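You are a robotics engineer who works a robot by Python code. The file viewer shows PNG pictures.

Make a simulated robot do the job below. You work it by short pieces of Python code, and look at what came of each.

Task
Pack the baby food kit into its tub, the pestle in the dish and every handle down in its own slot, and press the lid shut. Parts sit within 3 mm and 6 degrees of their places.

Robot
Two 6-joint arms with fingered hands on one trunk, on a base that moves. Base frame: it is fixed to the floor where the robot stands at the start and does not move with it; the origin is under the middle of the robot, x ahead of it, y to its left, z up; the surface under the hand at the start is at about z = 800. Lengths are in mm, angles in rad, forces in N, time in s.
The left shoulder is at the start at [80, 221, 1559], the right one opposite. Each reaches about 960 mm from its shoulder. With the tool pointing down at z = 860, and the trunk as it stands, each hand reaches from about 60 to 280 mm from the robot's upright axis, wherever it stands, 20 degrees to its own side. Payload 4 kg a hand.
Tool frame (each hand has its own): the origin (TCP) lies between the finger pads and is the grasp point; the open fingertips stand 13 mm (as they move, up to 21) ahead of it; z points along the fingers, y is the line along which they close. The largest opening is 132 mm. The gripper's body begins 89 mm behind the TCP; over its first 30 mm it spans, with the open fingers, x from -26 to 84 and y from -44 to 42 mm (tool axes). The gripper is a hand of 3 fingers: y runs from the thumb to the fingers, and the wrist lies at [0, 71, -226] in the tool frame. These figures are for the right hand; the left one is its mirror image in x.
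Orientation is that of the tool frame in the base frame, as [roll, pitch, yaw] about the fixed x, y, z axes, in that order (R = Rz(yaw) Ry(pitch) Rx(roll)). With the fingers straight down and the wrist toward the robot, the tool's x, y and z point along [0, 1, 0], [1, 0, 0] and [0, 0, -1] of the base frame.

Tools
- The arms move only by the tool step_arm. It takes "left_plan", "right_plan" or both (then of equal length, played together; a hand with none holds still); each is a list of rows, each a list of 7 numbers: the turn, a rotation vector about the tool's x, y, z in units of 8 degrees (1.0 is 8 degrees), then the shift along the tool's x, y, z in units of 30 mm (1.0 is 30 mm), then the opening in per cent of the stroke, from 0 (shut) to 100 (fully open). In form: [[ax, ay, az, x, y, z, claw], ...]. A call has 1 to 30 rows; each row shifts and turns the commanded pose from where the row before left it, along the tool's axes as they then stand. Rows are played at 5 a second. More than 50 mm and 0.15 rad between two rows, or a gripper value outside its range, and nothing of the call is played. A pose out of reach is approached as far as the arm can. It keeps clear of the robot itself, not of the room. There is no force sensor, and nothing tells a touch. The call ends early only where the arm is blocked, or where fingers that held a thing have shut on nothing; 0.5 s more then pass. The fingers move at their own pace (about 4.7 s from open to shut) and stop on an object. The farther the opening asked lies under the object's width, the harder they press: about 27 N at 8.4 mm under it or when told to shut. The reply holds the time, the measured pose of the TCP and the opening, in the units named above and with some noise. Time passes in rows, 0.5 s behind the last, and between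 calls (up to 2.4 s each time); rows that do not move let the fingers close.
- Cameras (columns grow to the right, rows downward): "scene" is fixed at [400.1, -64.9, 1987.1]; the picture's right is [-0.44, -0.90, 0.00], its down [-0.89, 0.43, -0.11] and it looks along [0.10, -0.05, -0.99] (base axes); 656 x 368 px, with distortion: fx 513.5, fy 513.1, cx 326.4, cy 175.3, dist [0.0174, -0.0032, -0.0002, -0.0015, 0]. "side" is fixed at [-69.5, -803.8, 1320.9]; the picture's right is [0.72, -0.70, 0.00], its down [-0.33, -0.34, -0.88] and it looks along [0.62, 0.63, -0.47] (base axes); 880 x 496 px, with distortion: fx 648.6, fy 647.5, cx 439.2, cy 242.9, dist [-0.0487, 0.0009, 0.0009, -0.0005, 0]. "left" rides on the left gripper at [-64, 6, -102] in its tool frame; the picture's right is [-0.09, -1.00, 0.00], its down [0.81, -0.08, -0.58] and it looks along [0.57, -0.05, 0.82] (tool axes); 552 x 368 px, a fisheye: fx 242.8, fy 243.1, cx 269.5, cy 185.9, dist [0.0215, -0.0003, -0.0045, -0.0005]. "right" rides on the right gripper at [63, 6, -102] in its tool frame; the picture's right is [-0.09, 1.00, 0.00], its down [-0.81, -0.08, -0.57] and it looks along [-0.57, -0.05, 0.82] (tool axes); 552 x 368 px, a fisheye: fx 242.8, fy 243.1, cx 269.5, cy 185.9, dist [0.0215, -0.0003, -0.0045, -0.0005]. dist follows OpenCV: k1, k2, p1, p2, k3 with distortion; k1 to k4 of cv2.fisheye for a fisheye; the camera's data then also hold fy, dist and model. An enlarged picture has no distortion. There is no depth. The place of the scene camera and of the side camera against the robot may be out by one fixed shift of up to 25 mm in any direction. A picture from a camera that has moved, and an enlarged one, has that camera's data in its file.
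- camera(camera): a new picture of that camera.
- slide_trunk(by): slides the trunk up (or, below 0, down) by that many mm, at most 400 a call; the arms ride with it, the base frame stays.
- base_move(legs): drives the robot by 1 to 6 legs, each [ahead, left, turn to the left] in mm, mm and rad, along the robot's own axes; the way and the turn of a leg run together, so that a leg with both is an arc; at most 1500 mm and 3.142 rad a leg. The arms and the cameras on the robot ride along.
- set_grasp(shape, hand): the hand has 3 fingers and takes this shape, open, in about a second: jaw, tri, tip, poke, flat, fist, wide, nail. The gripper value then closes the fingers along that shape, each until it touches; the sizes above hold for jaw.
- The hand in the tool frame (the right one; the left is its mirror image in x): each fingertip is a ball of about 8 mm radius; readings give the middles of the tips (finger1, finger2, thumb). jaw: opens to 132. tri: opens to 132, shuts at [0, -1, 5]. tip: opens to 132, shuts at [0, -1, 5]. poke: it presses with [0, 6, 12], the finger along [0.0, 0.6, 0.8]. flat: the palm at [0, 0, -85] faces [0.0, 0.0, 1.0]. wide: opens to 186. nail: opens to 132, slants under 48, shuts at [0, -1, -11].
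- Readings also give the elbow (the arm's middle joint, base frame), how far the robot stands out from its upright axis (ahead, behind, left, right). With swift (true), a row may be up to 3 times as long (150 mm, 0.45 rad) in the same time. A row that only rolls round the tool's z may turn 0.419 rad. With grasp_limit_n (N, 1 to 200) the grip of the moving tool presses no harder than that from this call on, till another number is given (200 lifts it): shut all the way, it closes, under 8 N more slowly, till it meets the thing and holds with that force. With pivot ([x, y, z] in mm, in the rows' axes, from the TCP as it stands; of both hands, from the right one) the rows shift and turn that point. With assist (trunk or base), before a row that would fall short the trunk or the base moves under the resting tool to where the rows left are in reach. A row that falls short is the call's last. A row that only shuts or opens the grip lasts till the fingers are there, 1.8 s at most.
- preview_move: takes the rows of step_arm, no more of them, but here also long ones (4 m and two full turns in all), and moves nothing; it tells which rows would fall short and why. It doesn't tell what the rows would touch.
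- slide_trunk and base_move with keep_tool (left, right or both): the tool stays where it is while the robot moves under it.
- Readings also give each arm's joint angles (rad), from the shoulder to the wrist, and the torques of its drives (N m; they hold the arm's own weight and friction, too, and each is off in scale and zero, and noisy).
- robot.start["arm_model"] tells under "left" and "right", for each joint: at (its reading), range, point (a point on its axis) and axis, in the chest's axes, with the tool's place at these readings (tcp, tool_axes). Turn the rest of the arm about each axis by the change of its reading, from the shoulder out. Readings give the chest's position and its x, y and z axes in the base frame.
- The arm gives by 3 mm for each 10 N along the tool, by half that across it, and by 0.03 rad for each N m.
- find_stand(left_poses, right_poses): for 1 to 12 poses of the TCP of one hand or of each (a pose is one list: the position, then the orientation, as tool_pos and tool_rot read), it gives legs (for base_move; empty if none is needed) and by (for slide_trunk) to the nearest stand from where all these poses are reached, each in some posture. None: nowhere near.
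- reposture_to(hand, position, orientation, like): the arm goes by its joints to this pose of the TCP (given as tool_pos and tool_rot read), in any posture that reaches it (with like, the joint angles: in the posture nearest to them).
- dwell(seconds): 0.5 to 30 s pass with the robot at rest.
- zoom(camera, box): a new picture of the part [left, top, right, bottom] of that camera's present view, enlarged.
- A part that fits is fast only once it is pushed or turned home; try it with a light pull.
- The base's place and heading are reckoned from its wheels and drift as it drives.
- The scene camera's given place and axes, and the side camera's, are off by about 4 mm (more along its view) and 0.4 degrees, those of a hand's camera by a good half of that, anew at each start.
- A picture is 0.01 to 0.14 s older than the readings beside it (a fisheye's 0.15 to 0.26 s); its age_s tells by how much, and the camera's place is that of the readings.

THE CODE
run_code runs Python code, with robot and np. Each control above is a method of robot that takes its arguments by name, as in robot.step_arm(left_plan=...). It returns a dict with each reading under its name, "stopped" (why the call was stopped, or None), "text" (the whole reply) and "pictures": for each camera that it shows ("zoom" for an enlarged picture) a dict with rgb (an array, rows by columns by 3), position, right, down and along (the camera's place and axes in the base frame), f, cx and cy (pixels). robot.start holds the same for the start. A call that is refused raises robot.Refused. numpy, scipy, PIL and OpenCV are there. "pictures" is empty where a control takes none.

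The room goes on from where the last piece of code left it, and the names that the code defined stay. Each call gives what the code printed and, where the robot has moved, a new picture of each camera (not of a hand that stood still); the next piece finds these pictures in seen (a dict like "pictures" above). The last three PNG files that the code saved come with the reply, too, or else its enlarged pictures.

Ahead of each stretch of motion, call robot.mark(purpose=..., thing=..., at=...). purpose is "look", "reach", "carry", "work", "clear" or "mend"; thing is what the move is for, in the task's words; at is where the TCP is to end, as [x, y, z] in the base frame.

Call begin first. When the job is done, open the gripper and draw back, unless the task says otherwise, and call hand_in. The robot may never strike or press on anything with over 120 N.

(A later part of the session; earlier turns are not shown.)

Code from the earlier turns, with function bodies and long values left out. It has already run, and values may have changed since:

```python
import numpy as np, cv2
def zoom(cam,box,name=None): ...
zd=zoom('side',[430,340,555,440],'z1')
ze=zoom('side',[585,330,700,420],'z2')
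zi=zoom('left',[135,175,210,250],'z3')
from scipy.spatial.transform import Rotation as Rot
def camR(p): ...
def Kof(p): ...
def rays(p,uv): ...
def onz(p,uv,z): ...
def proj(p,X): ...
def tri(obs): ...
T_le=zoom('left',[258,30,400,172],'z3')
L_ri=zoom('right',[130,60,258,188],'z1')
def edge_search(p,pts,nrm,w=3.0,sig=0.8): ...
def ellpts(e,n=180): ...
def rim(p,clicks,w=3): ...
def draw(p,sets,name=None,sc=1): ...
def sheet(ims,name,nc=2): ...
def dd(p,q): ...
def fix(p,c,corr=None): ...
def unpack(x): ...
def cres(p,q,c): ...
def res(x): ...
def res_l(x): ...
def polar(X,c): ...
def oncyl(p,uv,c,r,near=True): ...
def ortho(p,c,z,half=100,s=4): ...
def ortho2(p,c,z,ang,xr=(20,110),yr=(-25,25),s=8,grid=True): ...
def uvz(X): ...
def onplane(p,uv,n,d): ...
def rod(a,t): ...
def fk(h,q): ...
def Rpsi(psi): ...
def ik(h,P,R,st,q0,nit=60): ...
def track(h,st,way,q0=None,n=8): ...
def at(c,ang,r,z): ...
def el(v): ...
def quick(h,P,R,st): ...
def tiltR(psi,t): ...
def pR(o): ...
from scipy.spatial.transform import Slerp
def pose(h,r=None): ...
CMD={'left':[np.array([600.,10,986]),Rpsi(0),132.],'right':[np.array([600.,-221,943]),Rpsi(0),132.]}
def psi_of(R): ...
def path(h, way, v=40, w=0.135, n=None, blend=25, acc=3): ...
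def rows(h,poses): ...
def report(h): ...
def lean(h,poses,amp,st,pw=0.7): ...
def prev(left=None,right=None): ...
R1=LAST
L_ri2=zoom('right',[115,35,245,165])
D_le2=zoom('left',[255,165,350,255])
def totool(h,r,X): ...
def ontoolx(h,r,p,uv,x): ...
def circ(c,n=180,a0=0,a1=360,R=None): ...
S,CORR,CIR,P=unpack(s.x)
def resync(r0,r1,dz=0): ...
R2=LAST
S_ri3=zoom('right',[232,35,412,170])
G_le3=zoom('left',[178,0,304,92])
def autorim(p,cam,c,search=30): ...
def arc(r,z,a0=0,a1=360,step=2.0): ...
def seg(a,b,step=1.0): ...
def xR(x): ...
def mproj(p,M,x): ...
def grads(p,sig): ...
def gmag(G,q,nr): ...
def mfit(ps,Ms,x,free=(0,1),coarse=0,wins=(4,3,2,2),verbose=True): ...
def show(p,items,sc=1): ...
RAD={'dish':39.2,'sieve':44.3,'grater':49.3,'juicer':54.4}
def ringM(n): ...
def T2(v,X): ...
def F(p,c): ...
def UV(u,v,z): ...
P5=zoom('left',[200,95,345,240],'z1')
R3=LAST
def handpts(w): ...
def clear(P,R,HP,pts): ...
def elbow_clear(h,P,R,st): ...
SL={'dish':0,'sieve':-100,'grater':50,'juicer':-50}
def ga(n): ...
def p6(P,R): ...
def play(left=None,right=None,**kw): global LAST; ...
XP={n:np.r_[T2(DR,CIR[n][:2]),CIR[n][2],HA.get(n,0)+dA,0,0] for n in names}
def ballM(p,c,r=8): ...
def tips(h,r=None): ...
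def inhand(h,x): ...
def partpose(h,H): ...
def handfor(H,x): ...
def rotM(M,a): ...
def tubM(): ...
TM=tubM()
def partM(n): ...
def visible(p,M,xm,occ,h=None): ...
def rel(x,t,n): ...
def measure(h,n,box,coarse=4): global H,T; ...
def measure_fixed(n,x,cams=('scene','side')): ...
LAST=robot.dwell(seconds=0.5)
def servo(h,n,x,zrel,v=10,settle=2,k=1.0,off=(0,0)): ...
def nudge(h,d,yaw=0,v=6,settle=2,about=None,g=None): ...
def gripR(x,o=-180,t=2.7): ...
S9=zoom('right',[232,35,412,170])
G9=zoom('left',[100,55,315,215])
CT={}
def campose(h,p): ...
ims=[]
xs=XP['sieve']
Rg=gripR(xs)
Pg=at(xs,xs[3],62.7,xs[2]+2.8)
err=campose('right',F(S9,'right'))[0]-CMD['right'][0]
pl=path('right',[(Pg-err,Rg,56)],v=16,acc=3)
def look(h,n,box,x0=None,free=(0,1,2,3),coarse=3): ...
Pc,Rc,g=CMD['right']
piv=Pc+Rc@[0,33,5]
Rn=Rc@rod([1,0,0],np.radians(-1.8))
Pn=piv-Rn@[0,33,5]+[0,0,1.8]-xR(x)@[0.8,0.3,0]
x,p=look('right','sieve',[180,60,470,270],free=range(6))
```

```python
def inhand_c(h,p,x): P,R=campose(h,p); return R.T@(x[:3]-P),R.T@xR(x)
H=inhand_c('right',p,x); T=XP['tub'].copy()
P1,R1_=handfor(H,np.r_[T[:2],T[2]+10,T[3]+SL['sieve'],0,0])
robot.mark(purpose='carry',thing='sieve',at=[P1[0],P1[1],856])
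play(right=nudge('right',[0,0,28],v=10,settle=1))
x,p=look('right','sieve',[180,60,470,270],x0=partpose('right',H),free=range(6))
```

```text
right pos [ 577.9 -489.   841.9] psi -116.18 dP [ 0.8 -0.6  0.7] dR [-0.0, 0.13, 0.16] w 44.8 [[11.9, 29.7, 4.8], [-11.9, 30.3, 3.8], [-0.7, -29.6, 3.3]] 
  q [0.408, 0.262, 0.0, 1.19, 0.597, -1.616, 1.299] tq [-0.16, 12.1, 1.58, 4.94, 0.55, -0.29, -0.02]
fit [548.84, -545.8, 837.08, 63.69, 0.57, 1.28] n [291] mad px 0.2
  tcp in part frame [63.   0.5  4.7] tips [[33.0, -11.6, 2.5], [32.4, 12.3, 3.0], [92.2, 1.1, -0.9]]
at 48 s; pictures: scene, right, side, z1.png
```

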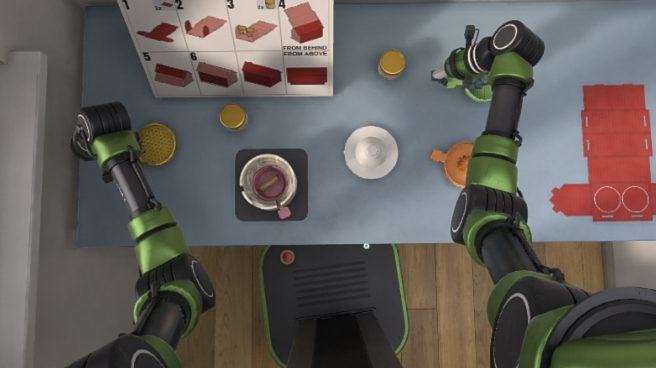

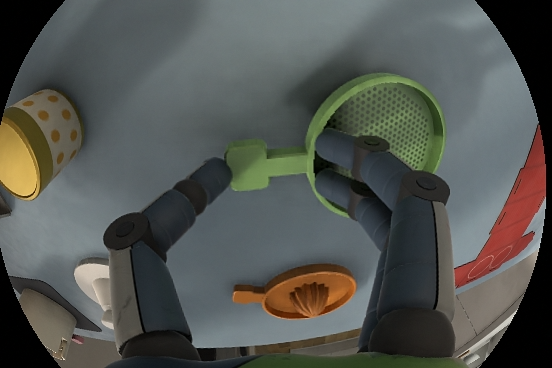

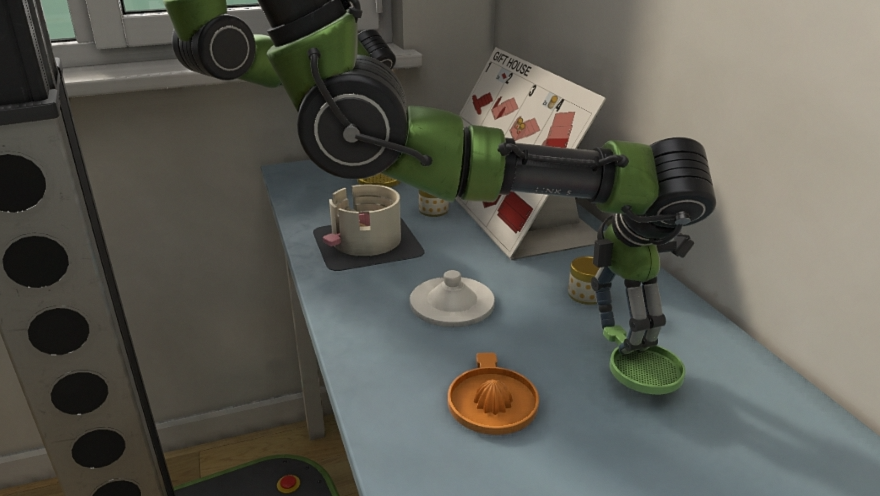

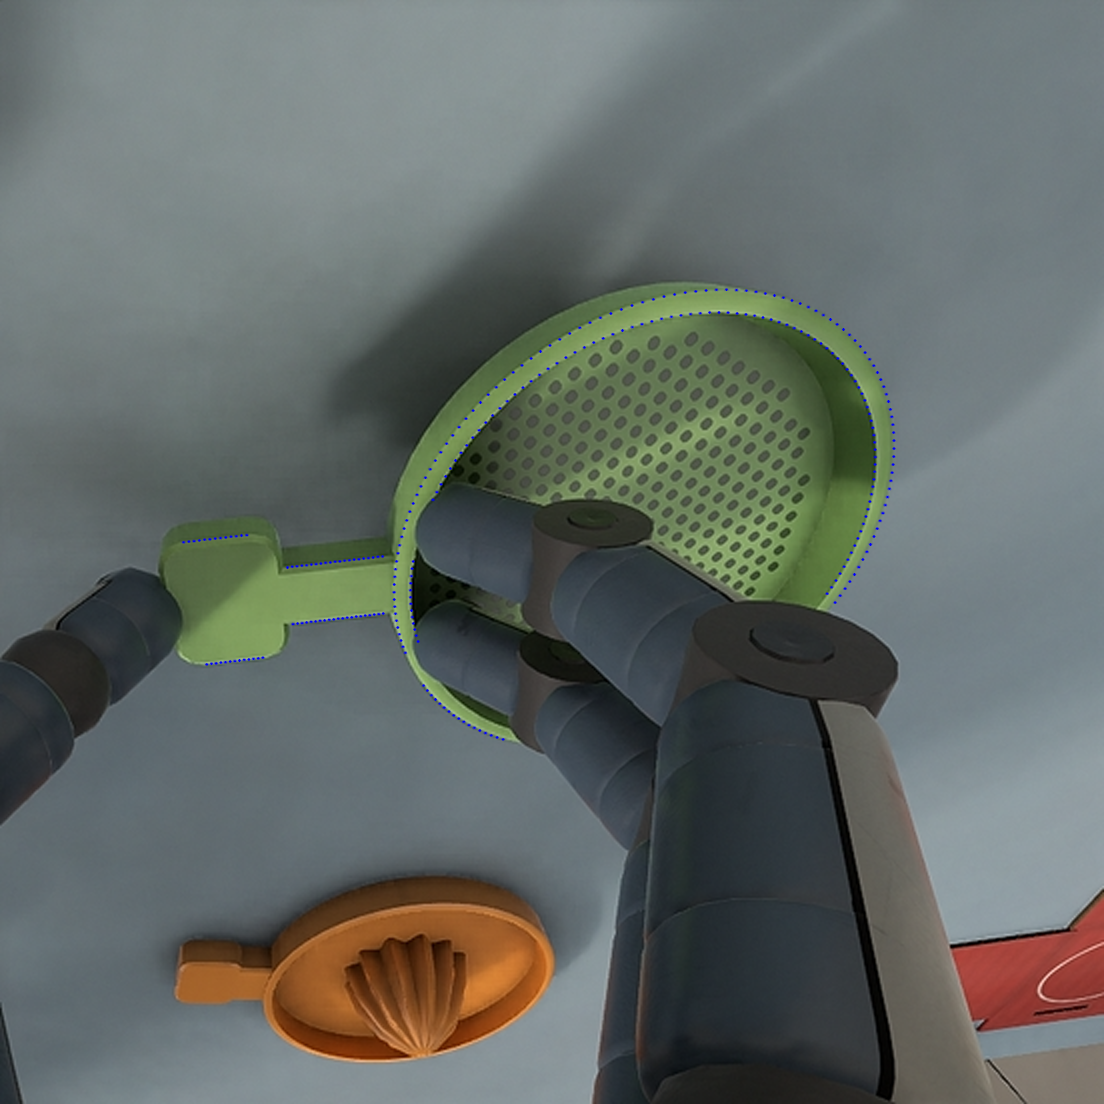

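```python
H=inhand_c('right',p,x)
def partpose_c(h,p,H):
    P,R=campose(h,p); Rp=R@H[1]; yaw=np.arctan2(Rp[1,0],Rp[0,0]); t=np.degrees(Rot.from_matrix(Rp@rod([0,0,1],-yaw)).as_rotvec())
    return np.r_[P+R@H[0],np.degrees(yaw),t[:2]]
def measure(h,n,box,coarse=4):
    global H,T
    p=F(zoom(h,box),h); x=partpose_c(h,p,H); M=visible(p,partM(n),x,None,h)
    x=mfit([p],M,x,free=range(6),wins=(5,4,3,2,2,1.5)); H2=inhand_c(h,p,x); print('  slip',np.round(H2[0]-H[0],2).tolist(),np.round(np.degrees(Rot.from_matrix(H2[1]@H[1].T).as_rotvec()),2).tolist()); H=H2
    Mt=visible(p,TM,T,(n,x),h); t=mfit([p],Mt,T,free=(0,1,2,3),coarse=coarse,verbose=False); Mt=visible(p,TM,t,(n,x),h); t=mfit([p],Mt,t,free=(0,1,2,3),wins=(2,1.5,1.5)); T=t
    rel(x,t,n); return x,show(p,[(M,x),(Mt,t)],2)
P1,R1_=handfor(H,np.r_[T[:2],T[2]+22,T[3]+SL['sieve'],0,0])
Pc,Rc,g=CMD['right']; sl=Slerp([0,1],Rot.from_matrix([Rc,R1_]))
pl=path('right',[(np.array([566,-370,905.]),sl(.25).as_matrix(),g),(np.array([556,-90,925.]),sl(.75).as_matrix(),g),(P1,R1_,g)],v=32,blend=80,acc=4)
play(right=pl+[pl[-1]]*2)
x,im=measure('right','sieve',[205,25,465,250]); sheet([im],'z1',1)
sheet(measure_fixed('sieve',x),'z2')
```

```text
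right pos [551.3  62.5 912.7] psi -99.49 dP [-2.1 -0.6  1.8] dR [0.09, 0.12, -0.26] w 44.6 [[11.9, 29.7, 4.8], [-12.3, 30.1, 5.1], [-0.7, -29.6, 3.3]] 
  q [-0.915, 0.099, 0.0, 1.606, 0.436, -1.258, 2.302] tq [-1.19, 10.83, 0.66, 4.99, 0.49, 0.29, -0.03]
fit [544.04, 0.11, 906.58, 80.49, 0.68, -1.24] n [260] mad px 0.29
  slip [0.2, 0.07, 0.86] [0.83, 1.25, 0.1]
fit [546.42, 0.14, 883.13, 180.54, 0.0, 0.0] n [282] mad px 0.1
  part-tub: along -0.42 across 2.34 z 23.45 yaw -0.05 neck 2.29 tilt [0.68, -1.24]
fit [543.66, 1.08, 884.21, 180.86, 0.0, 0.0] n [163, 350] mad px 0.2
fit [541.06, 1.3, 906.85, 80.42, 0.68, -1.24] n [56, 328] mad px 0.6
  part-tub: along -0.19 across 2.60 z 22.64 yaw -0.44 neck 2.16 tilt [0.68, -1.24]
at 53 s; pictures: scene, right, side, z1.png, z2.png
```

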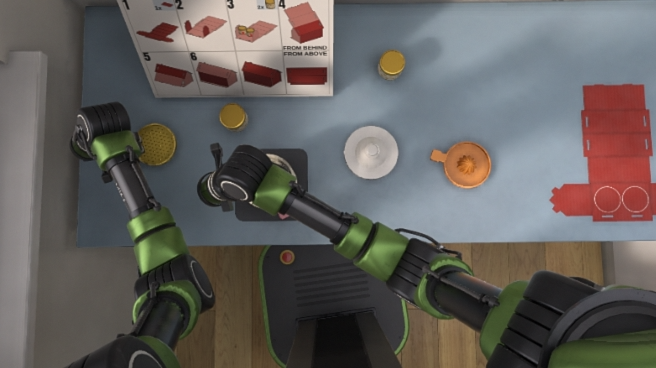

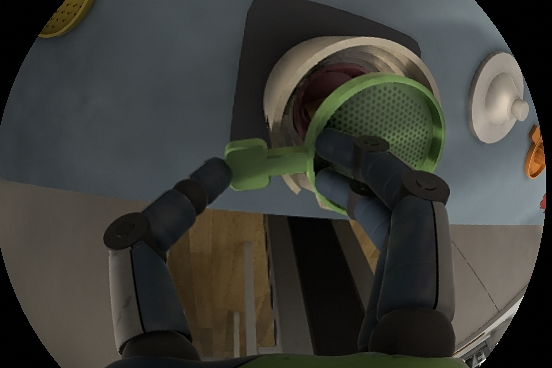

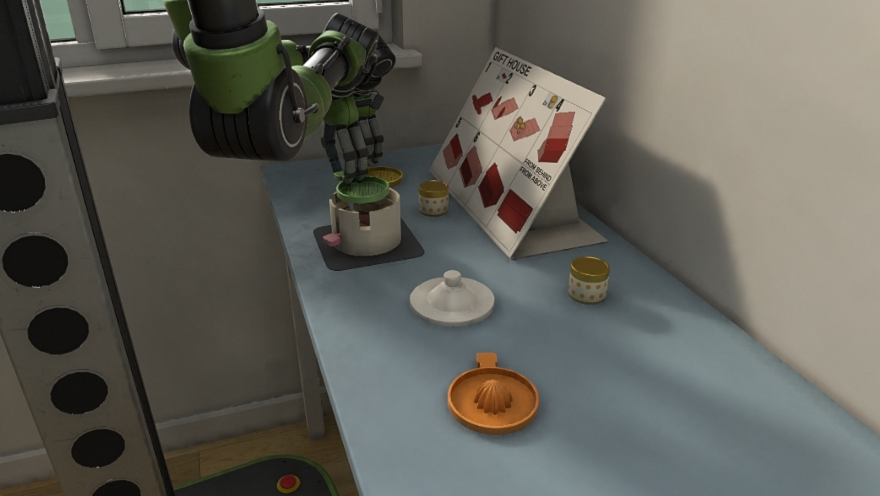

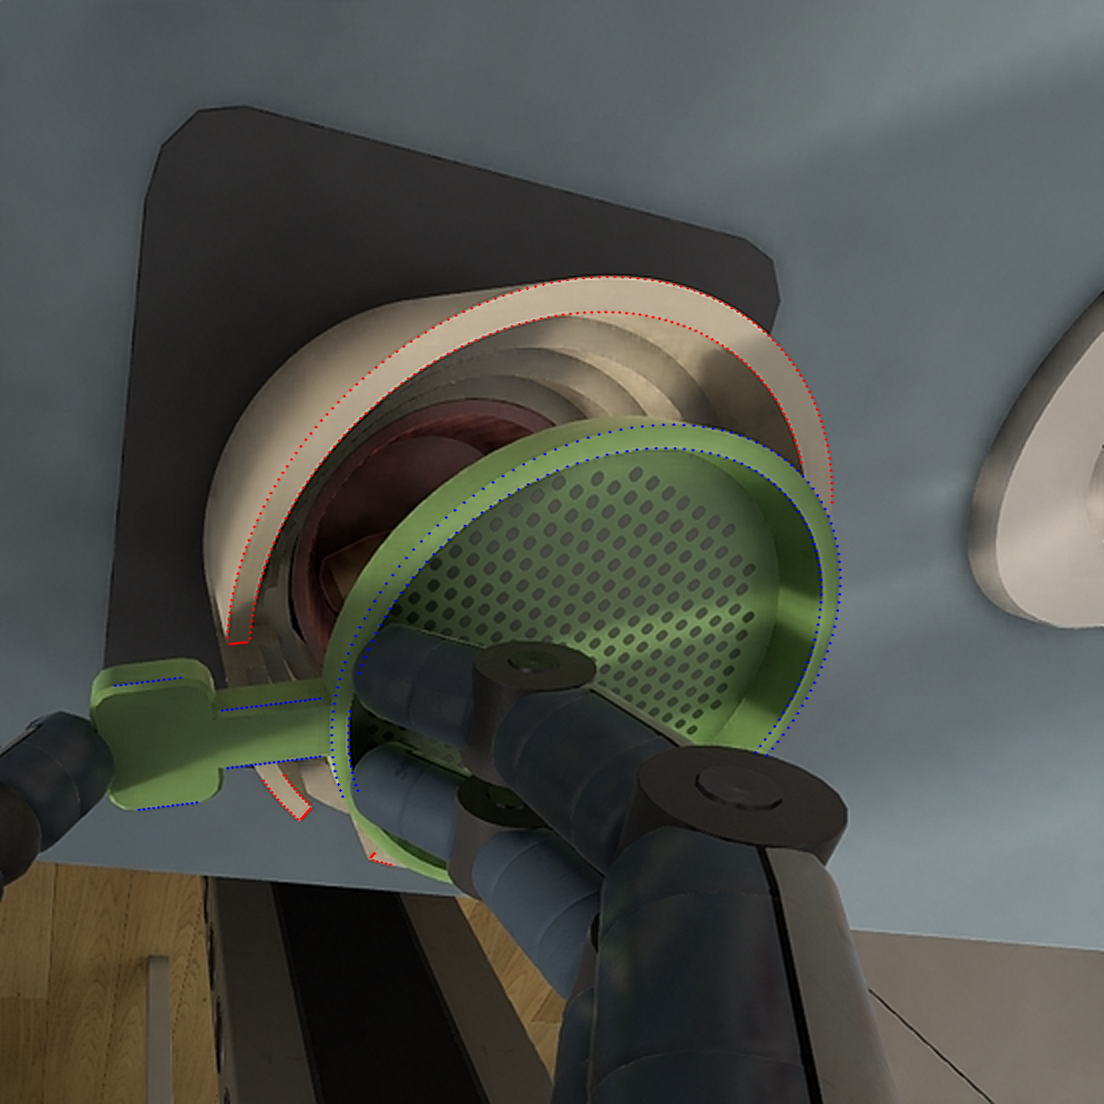

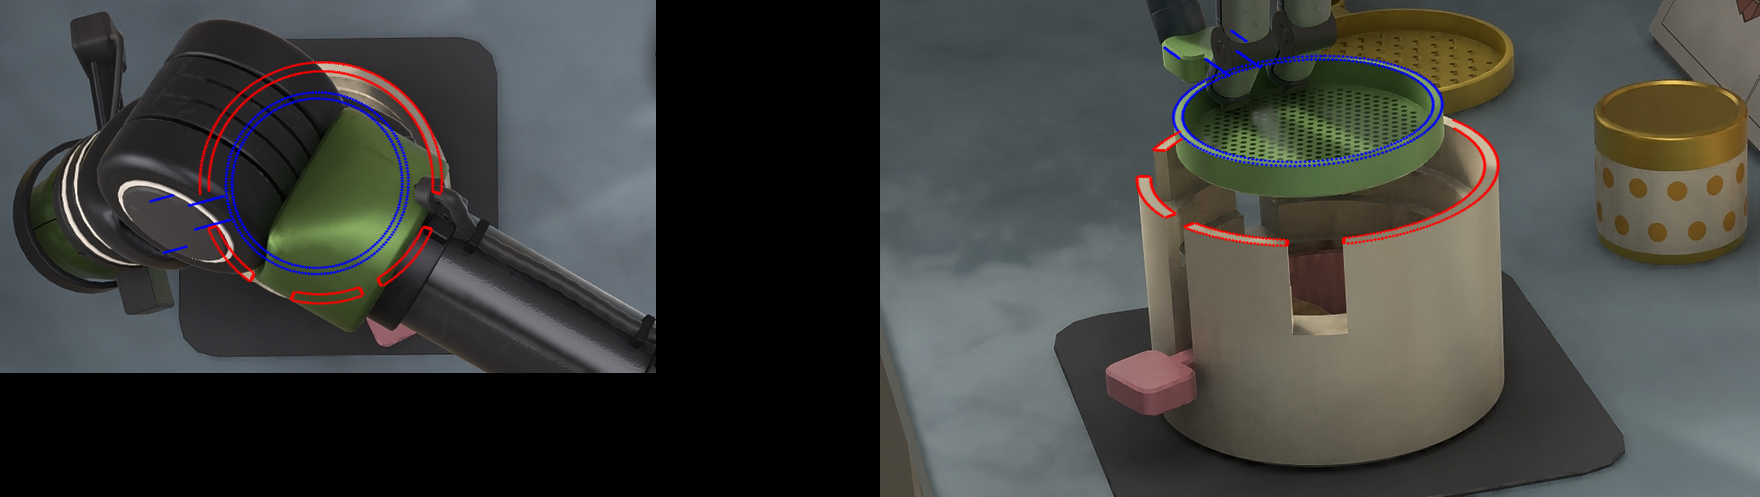

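```python
TF=np.array([543.72,1.07,884.18,180.74,0,0])
def align(p,t_from,t_to):
    Rb=rod([0,0,1],np.radians(t_to[3]-t_from[3])); q=dict(p); q['position']=Rb@(p['position']-t_from[:3])+t_to[:3]
    for k in('right','down','along'): q[k]=Rb@p[k]
    return q
def facing(p,M,x):
    X=M[:,:3]@xR(x).T; d=p['position']-(X+x[:3]); return M[(X[:,:2]*d[:,:2]).sum(1)/np.linalg.norm(X[:,:2],axis=1)/np.linalg.norm(d[:,:2],axis=1)>.2]
def measure2(h,n,box,coarse=3,scene=False):
    global H,T
    p=F(zoom(h,box),h); x=partpose_c(h,p,H); M=visible(p,partM(n),x,None,h)
    x=mfit([p],M,x,free=range(6),wins=(5,4,3,2,2,1.5))
    Mt=visible(p,TM,T,(n,x),h); t=mfit([p],Mt,T,free=(0,1,2,3),coarse=coarse,verbose=False); Mt=visible(p,TM,t,(n,x),h); t=mfit([p],Mt,t,free=(0,1,2,3),wins=(2,1.5,1.5)); T=t
    rel(x,t,n)
    ps=[p]; Ms=[M]; Mts=[Mt]
    for c in ['side']+['scene']*scene:
        s=F(zoom(c,{'scene':[228,140,310,225],'side':[310,165,420,262]}[c]),c); m=visible(s,TM,TF,(n,x-t+TF)); tf=mfit([s],m,TF,free=(0,1),verbose=False); print('  tub moved',(tf-TF)[:2].round(2).tolist())
        s=align(s,TF,t); ps.append(s); Mts.append(m); Ms.append(visible(s,np.r_[partM(n),facing(s,arc(RAD[n],-12),x)],x,None,h))
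    x=mfit(ps,Ms,x,free=range(6),wins=(4,3,2,2,1.5)); rel(x,t,n)
    H2=inhand_c(h,p,x); print('  slip',np.round(H2[0]-H[0],2).tolist(),np.round(np.degrees(Rot.from_matrix(H2[1]@H[1].T).as_rotvec()),2).tolist()); H=H2
    sheet([show(ps[0],[(Ms[0],x),(Mts[0],t)],2)[200:1000],show(ps[1],[(Ms[1],x),(Mts[1],t)],2)[:800,350:1454]],'z1',1)
    return x
x=measure2('right','sieve',[205,25,465,250])
```

```text
fit [544.04, 0.12, 906.58, 80.48, 0.68, -1.25] n [263] mad px 0.3
fit [546.42, 0.15, 883.14, 180.56, 0.0, 0.0] n [282] mad px 0.11
  part-tub: along -0.42 across 2.34 z 23.45 yaw -0.08 neck 2.26 tilt [0.68, -1.25]
  tub moved [-0.02, 0.07]
fit [543.84, -0.0, 906.33, 80.66, 0.27, -0.85] n [258, 301] mad px 0.43
  part-tub: along -0.57 across 2.52 z 23.19 yaw 0.10 neck 2.62 tilt [0.27, -0.85]
  slip [-0.18, 0.12, 0.26] [-0.47, -0.3, -0.2]
at 53 s; pictures: z1.png
```

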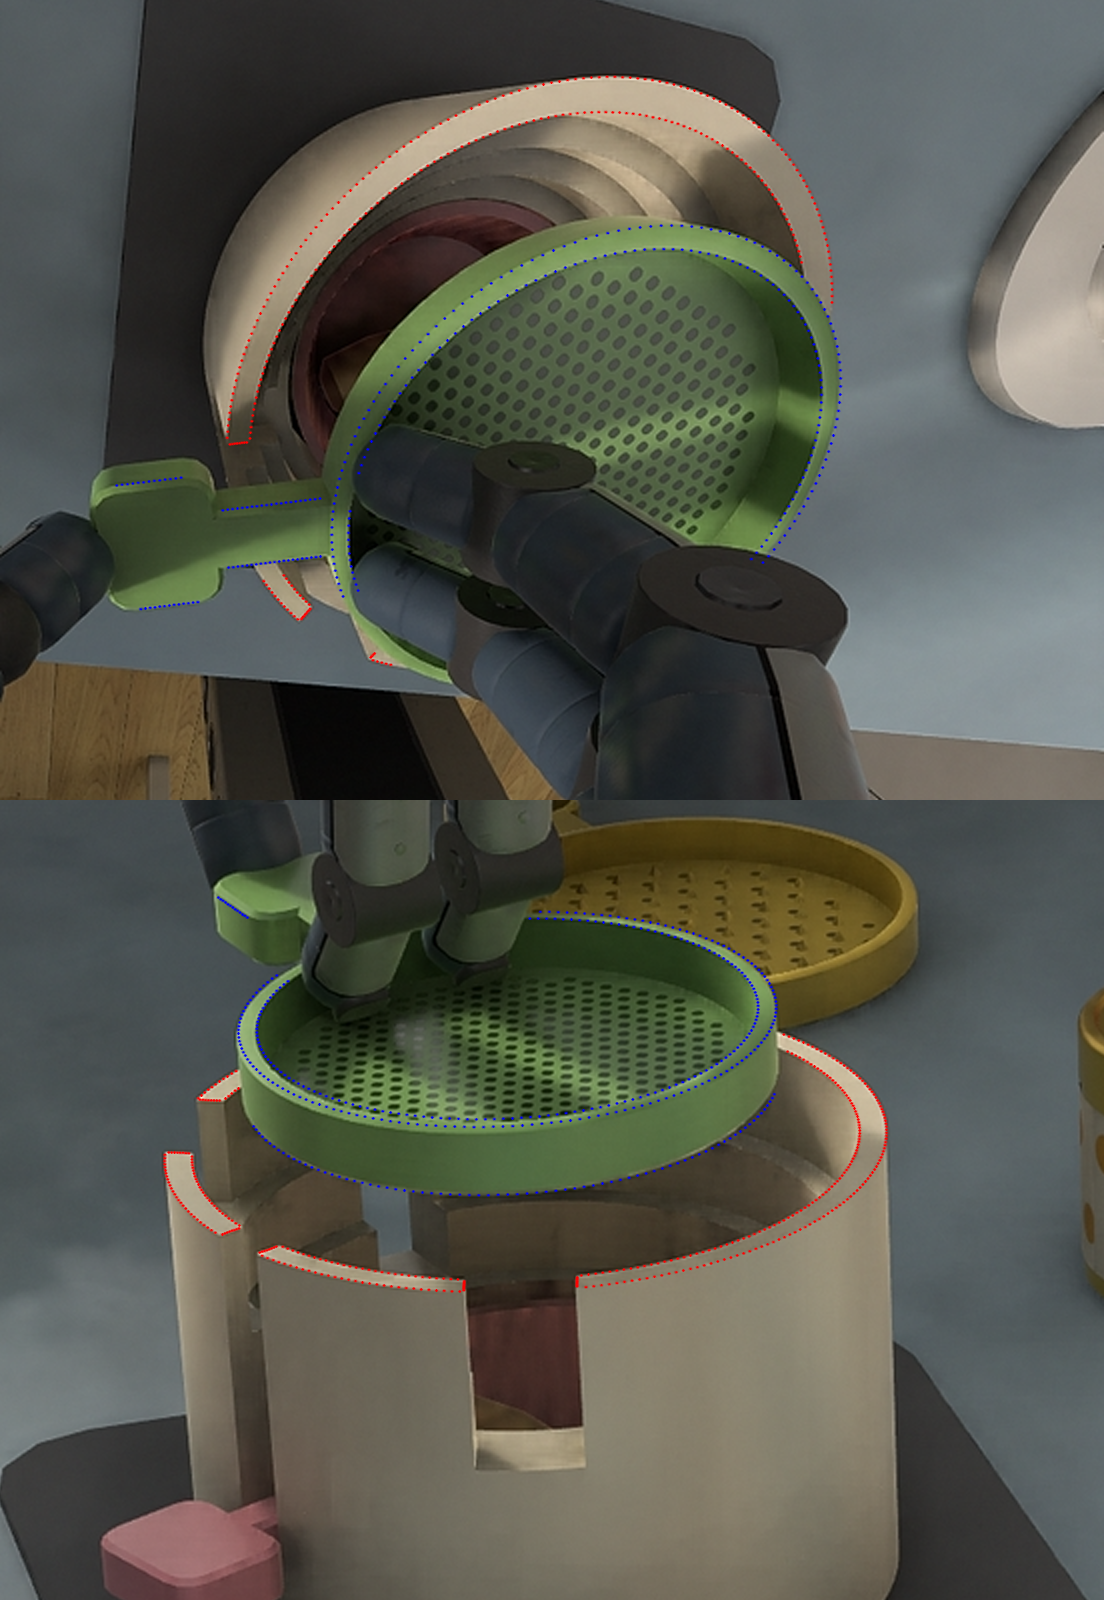

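```python
play(right=servo('right','sieve',x,14.5,v=5,k=.9))
x=measure2('right','sieve',[205,25,465,250],coarse=2)
```

```text
right pos [555.8  63.1 903.4] psi -99.42 dP [-0.1 -0.1  1.5] dR [-0.03, 0.28, -0.18] w 44.6 [[11.9, 29.7, 4.8], [-12.3, 30.1, 5.1], [-0.7, -29.6, 3.3]] 
  q [-0.906, 0.115, 0.0, 1.564, 0.445, -1.25, 2.29] tq [0.27, 10.42, 0.21, 6.47, 0.46, 0.12, -0.18]
fit [546.09, 0.7, 898.75, 80.77, 0.23, -0.45] n [273] mad px 0.3
fit [545.15, 0.72, 883.71, 180.77, 0.0, 0.0] n [341] mad px 0.11
  part-tub: along 0.13 across -0.93 z 15.03 yaw -0.01 neck -0.93 tilt [0.23, -0.45]
  tub moved [-0.02, 0.06]
fit [545.93, 0.59, 898.46, 81.03, -0.17, -0.23] n [272, 290] mad px 0.36
  part-tub: along 0.00 across -0.79 z 14.75 yaw 0.26 neck -0.53 tilt [-0.17, -0.23]
  slip [0.05, -0.06, 0.12] [-0.17, 0.36, -0.23]
at 54 s; pictures: scene, right, side, z1.png
```

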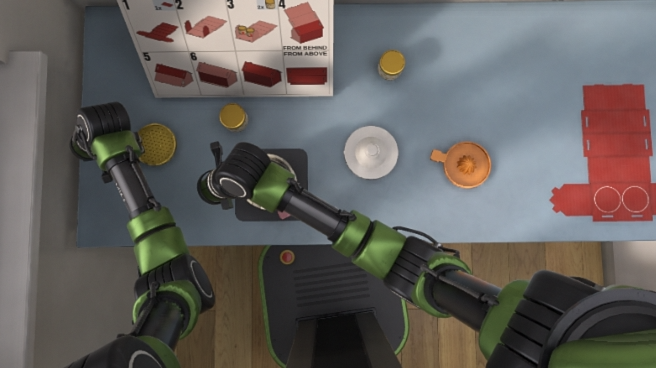

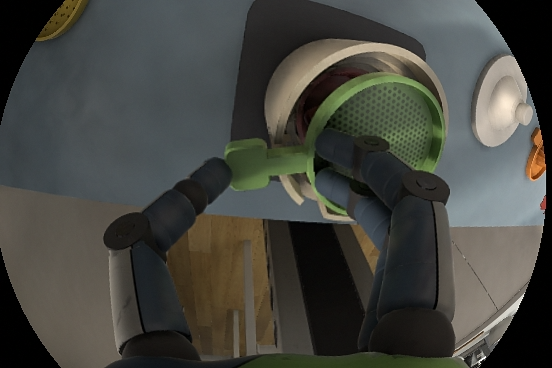

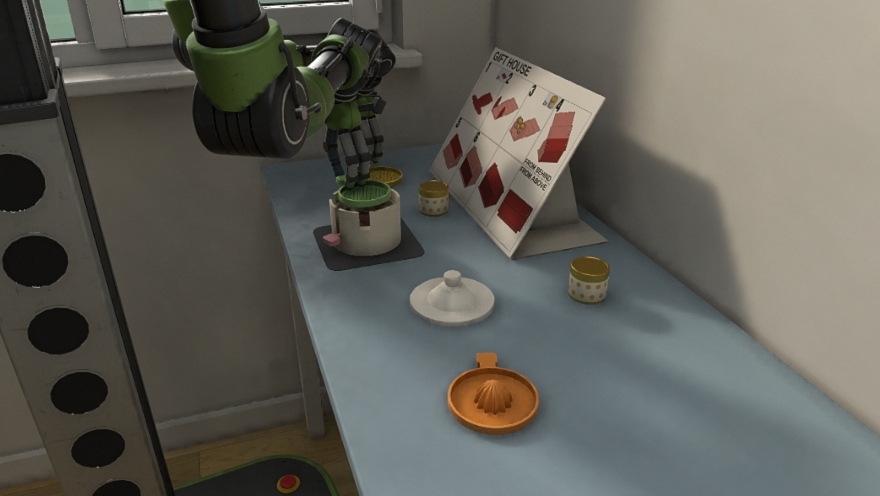

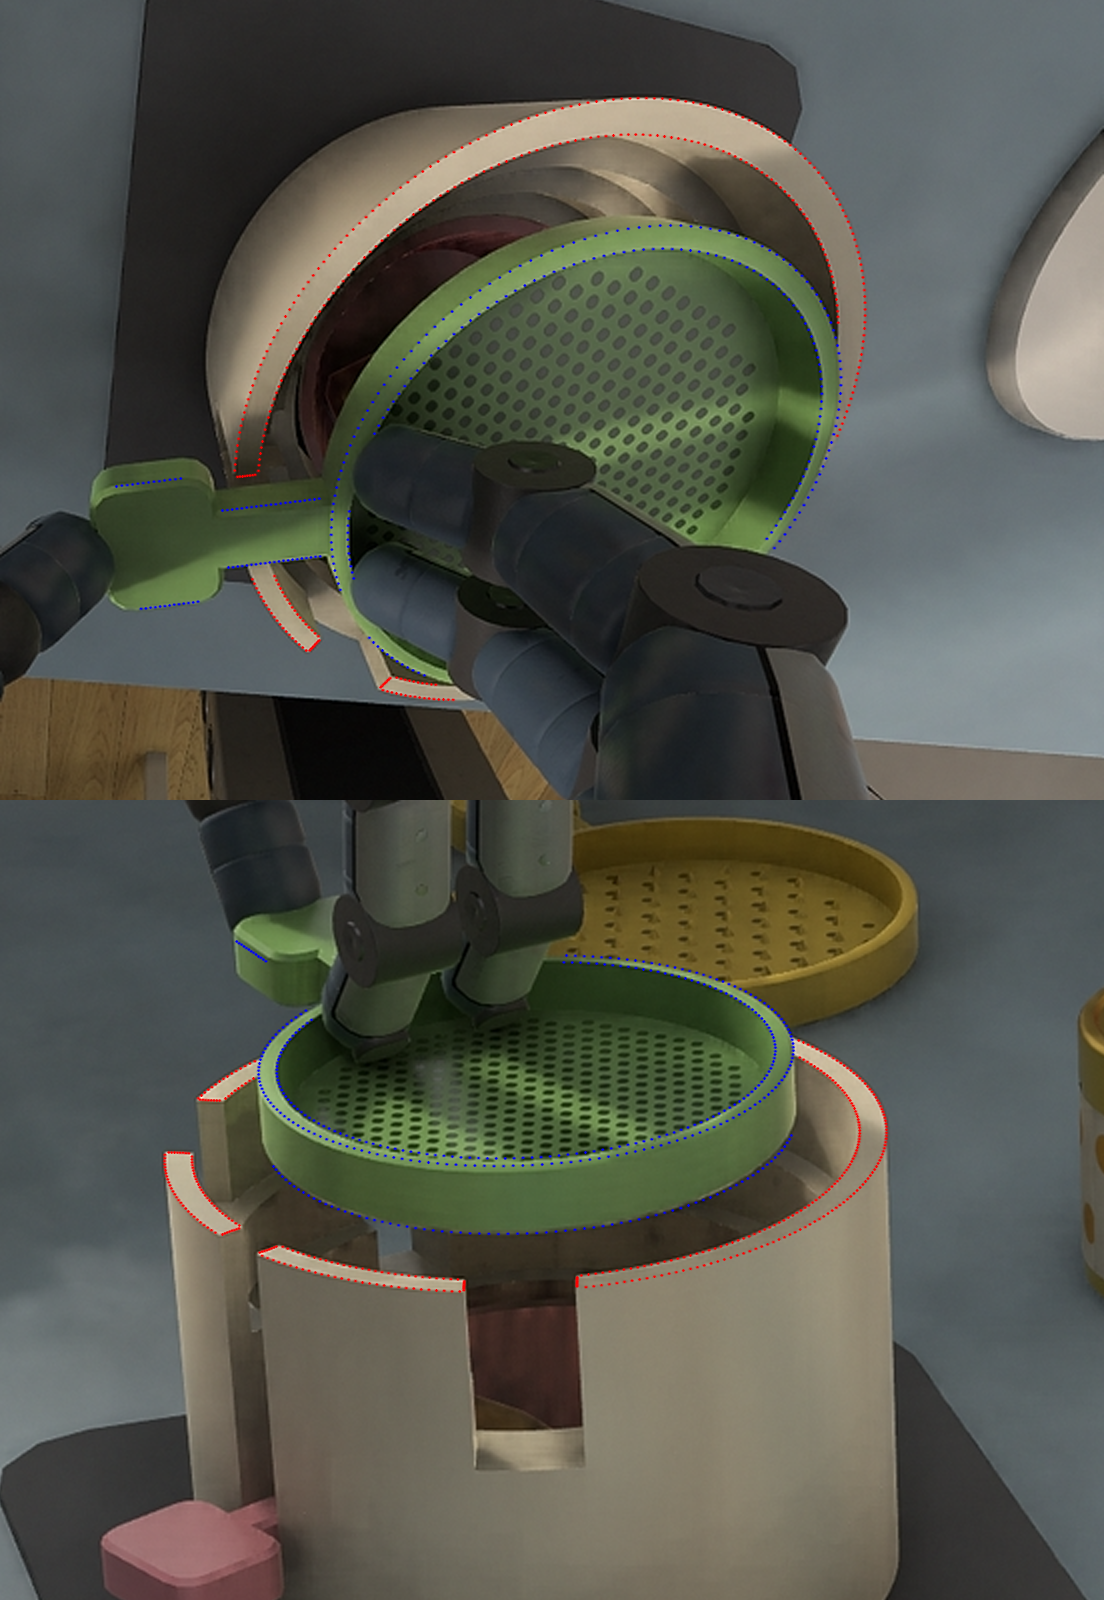

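```python
def down(h,d,dz,v=5,settle=2,yaw=0):
    Pc,Rc,g=CMD[h]; n=max(2,int(np.ceil(abs(dz)/v))+1); zs=np.r_[-.8,np.linspace(-.8,dz,n+1)[1:]]; zs[1]=(zs[1]-.8)/2
    Rn=rod([0,0,1],np.radians(yaw))@Rc
    pl=[(Pc+[d[0],d[1],z],Rn,g) for z in zs]; return pl+[pl[-1]]*settle
play(right=down('right',[-0.7,0.05],-8,v=4))
x=measure2('right','sieve',[205,25,475,260],coarse=2)
```

```text
right pos [554.7  61.9 895. ] psi -99.42 dP [-0.5 -1.4  1.1] dR [-0.03, 0.28, -0.18] w 44.6 [[11.9, 29.7, 4.8], [-12.3, 30.1, 5.1], [-0.7, -29.6, 3.3]] 
  q [-0.906, 0.112, 0.0, 1.545, 0.449, -1.23, 2.279] tq [-0.14, 10.57, 1.4, 5.74, 0.43, 0.27, -0.06]
fit [546.1, -0.68, 890.93, 80.3, 0.5, -0.57] n [265] mad px 0.3
fit [546.05, -0.29, 882.81, 180.42, 0.0, 0.0] n [413] mad px 0.1
  part-tub: along -0.38 across -0.12 z 8.11 yaw -0.12 neck -0.24 tilt [0.5, -0.57]
  tub moved [-0.02, 0.08]
fit [545.98, -0.81, 890.12, 80.65, 0.03, -2.01] n [252, 288] mad px 0.47
  part-tub: along -0.52 across -0.02 z 7.30 yaw 0.23 neck 0.21 tilt [0.03, -2.01]
  slip [0.14, -0.27, 0.04] [0.54, 1.57, 0.36]
at 56 s; pictures: scene, right, side, z1.png
```

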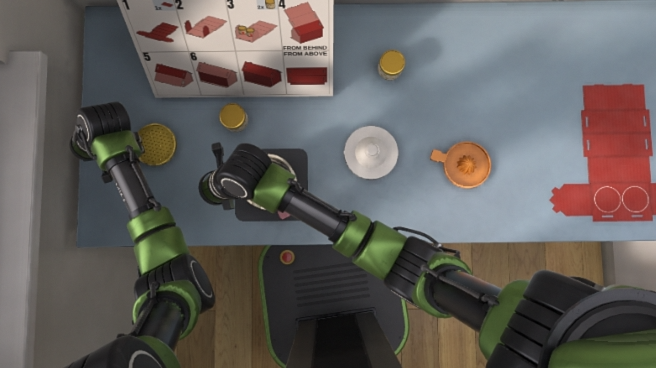

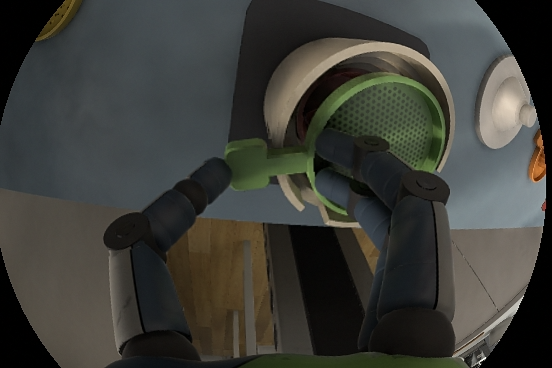

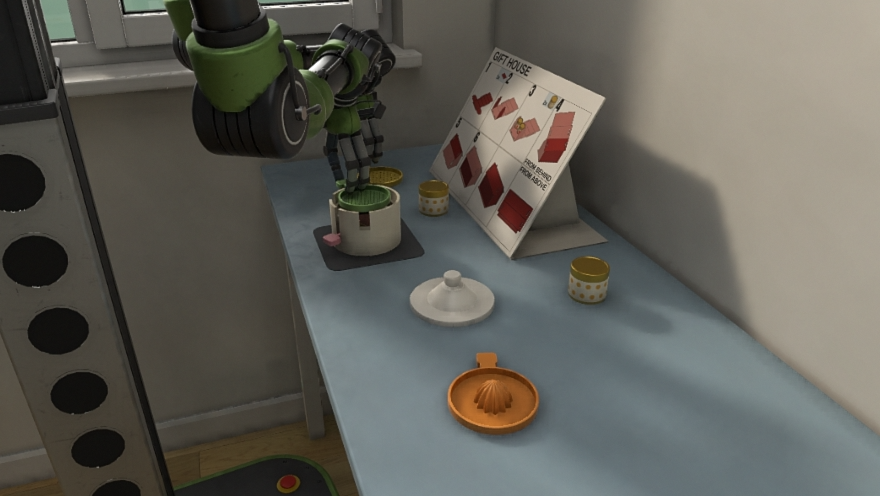

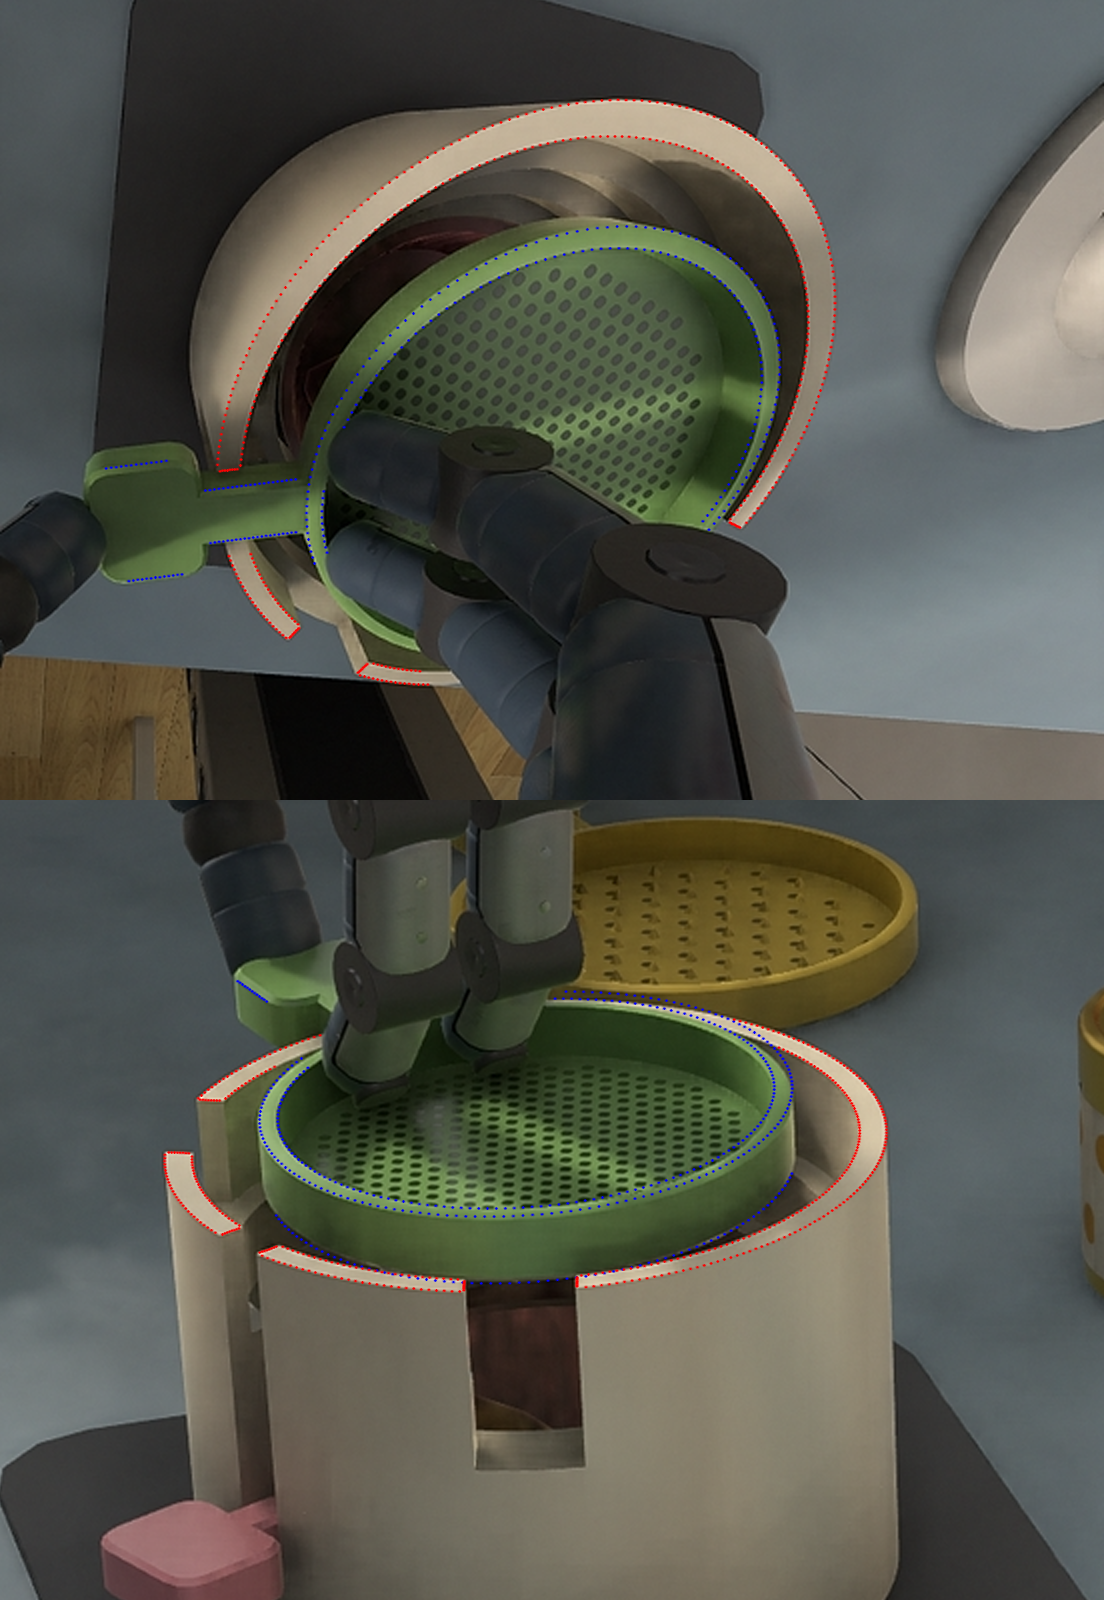

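```python
x,im=measure('right','sieve',[205,25,475,260],coarse=1)
def tubonly(h,n,box):
    global T
    p=F(zoom(h,box),h); x=partpose_c(h,p,H); Mt=visible(p,TM,T,(n,x),h)
    T=mfit([p],Mt,T,free=(0,1,2,3),coarse=2.5); rel(x,T,n); sheet([show(p,[(visible(p,partM(n),x,None,h),x),(Mt,T)],2)[200:1050]],'z1',1); return x
play(right=nudge('right',[0,0.35,-25],v=8))
x=tubonly('right','sieve',[205,25,485,280])
```

```text
fit [546.09, -0.68, 890.93, 80.31, 0.48, -0.56] n [266] mad px 0.3
  slip [0.09, -0.07, -0.82] [0.21, -1.52, 0.2]
fit [546.04, -0.29, 882.82, 180.42, 0.0, 0.0] n [412] mad px 0.1
  part-tub: along -0.38 across -0.11 z 8.12 yaw -0.11 neck -0.22 tilt [0.48, -0.56]
right pos [556.2  63.7 871. ] psi -99.43 dP [1.  0.1 2.1] dR [0.0, 0.16, -0.18] w 44.9 [[12.3, 28.9, 4.0], [-11.5, 28.7, 4.1], [0.0, -29.8, 2.8]] 
  q [-0.906, 0.119, 0.0, 1.466, 0.461, -1.164, 2.246] tq [-0.17, 10.22, 1.61, 4.85, 0.47, 0.24, -0.03]
fit [546.02, -0.66, 883.07, 180.67, 0.0, 0.0] n [424] mad px 0.2
  part-tub: along 0.09 across -0.44 z -16.36 yaw -0.15 neck -0.59 tilt [0.48, -0.5]
at 57 s; pictures: scene, right, side, z1.png
```

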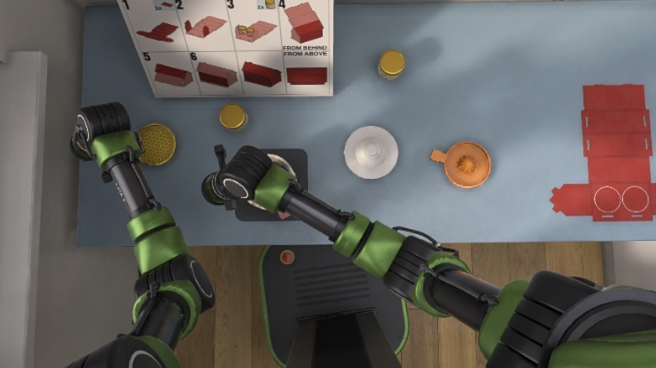

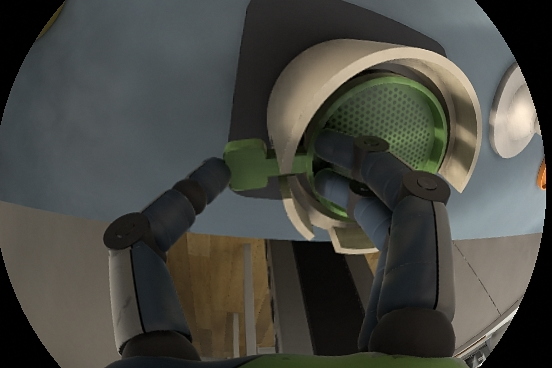

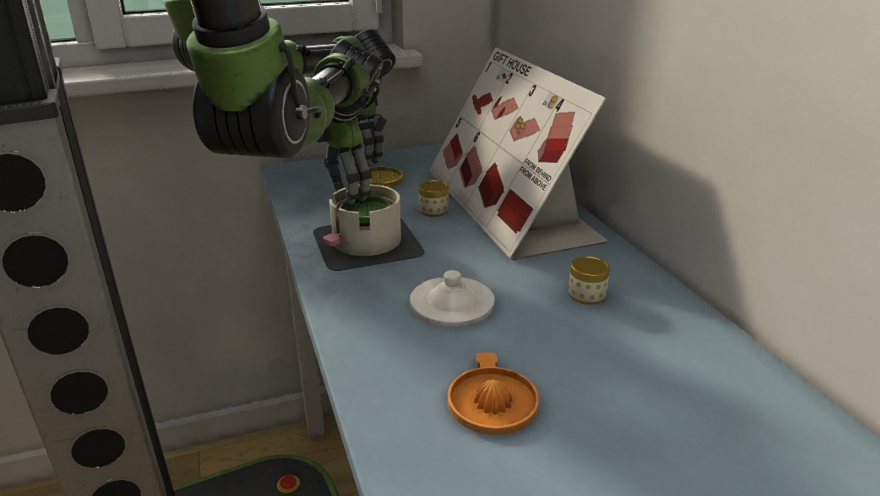

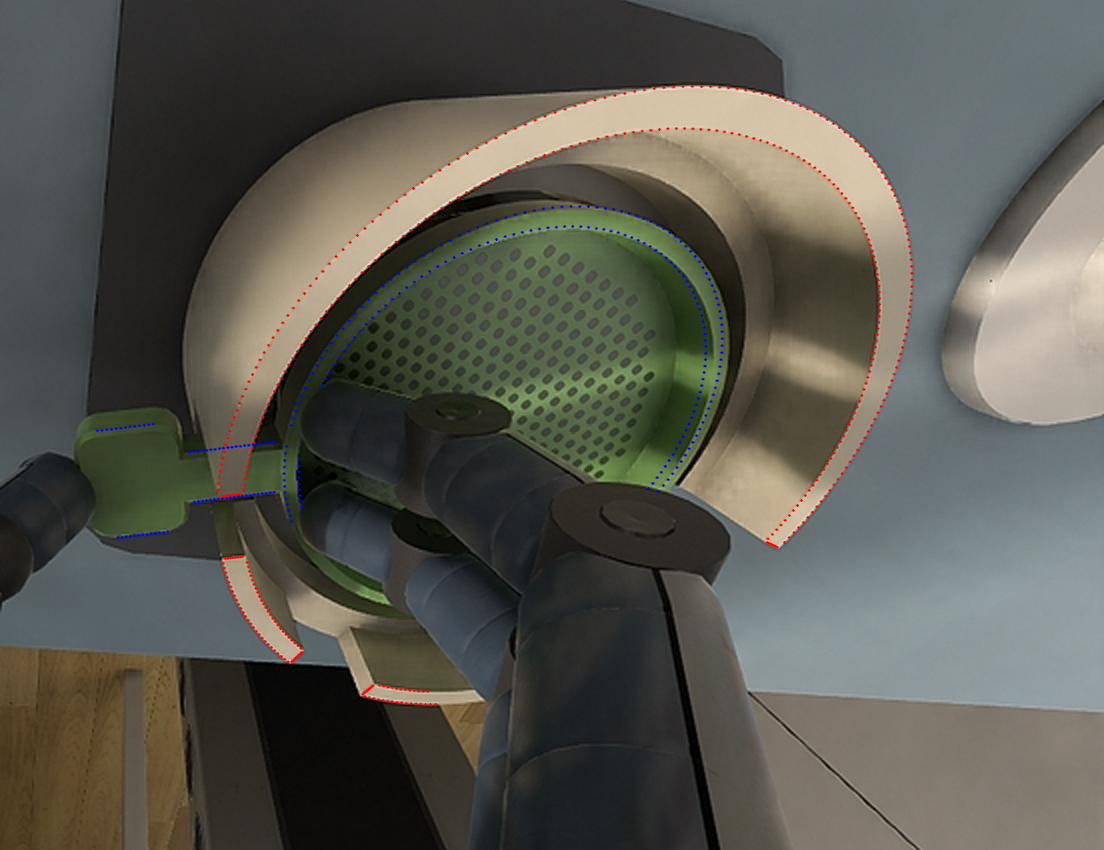

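```python
play(right=down('right',[-0.45,0.1],-17,v=5))
x=tubonly('right','sieve',[205,25,495,290])
Qs=zoom('side',[305,175,410,262],'z2')
```

```text
right pos [556.5  63.7 854.7] psi -99.43 dP [ 1.7 -0.   2.8] dR [0.0, 0.16, -0.18] w 44.9 [[12.3, 28.9, 4.0], [-12.2, 29.3, 3.8], [0.0, -29.8, 2.8]] 
  q [-0.908, 0.124, 0.0, 1.41, 0.471, -1.119, 2.222] tq [-1.01, 9.88, 1.15, 4.31, 0.49, 0.23, 0.03]
fit [544.64, 0.24, 883.29, 180.64, 0.0, 0.0] n [428] mad px 0.2
  part-tub: along 0.71 across -0.11 z -33.31 yaw -0.20 neck -0.31 tilt [0.56, -0.54]
at 59 s; pictures: scene, right, side, z1.png, z2.png
```

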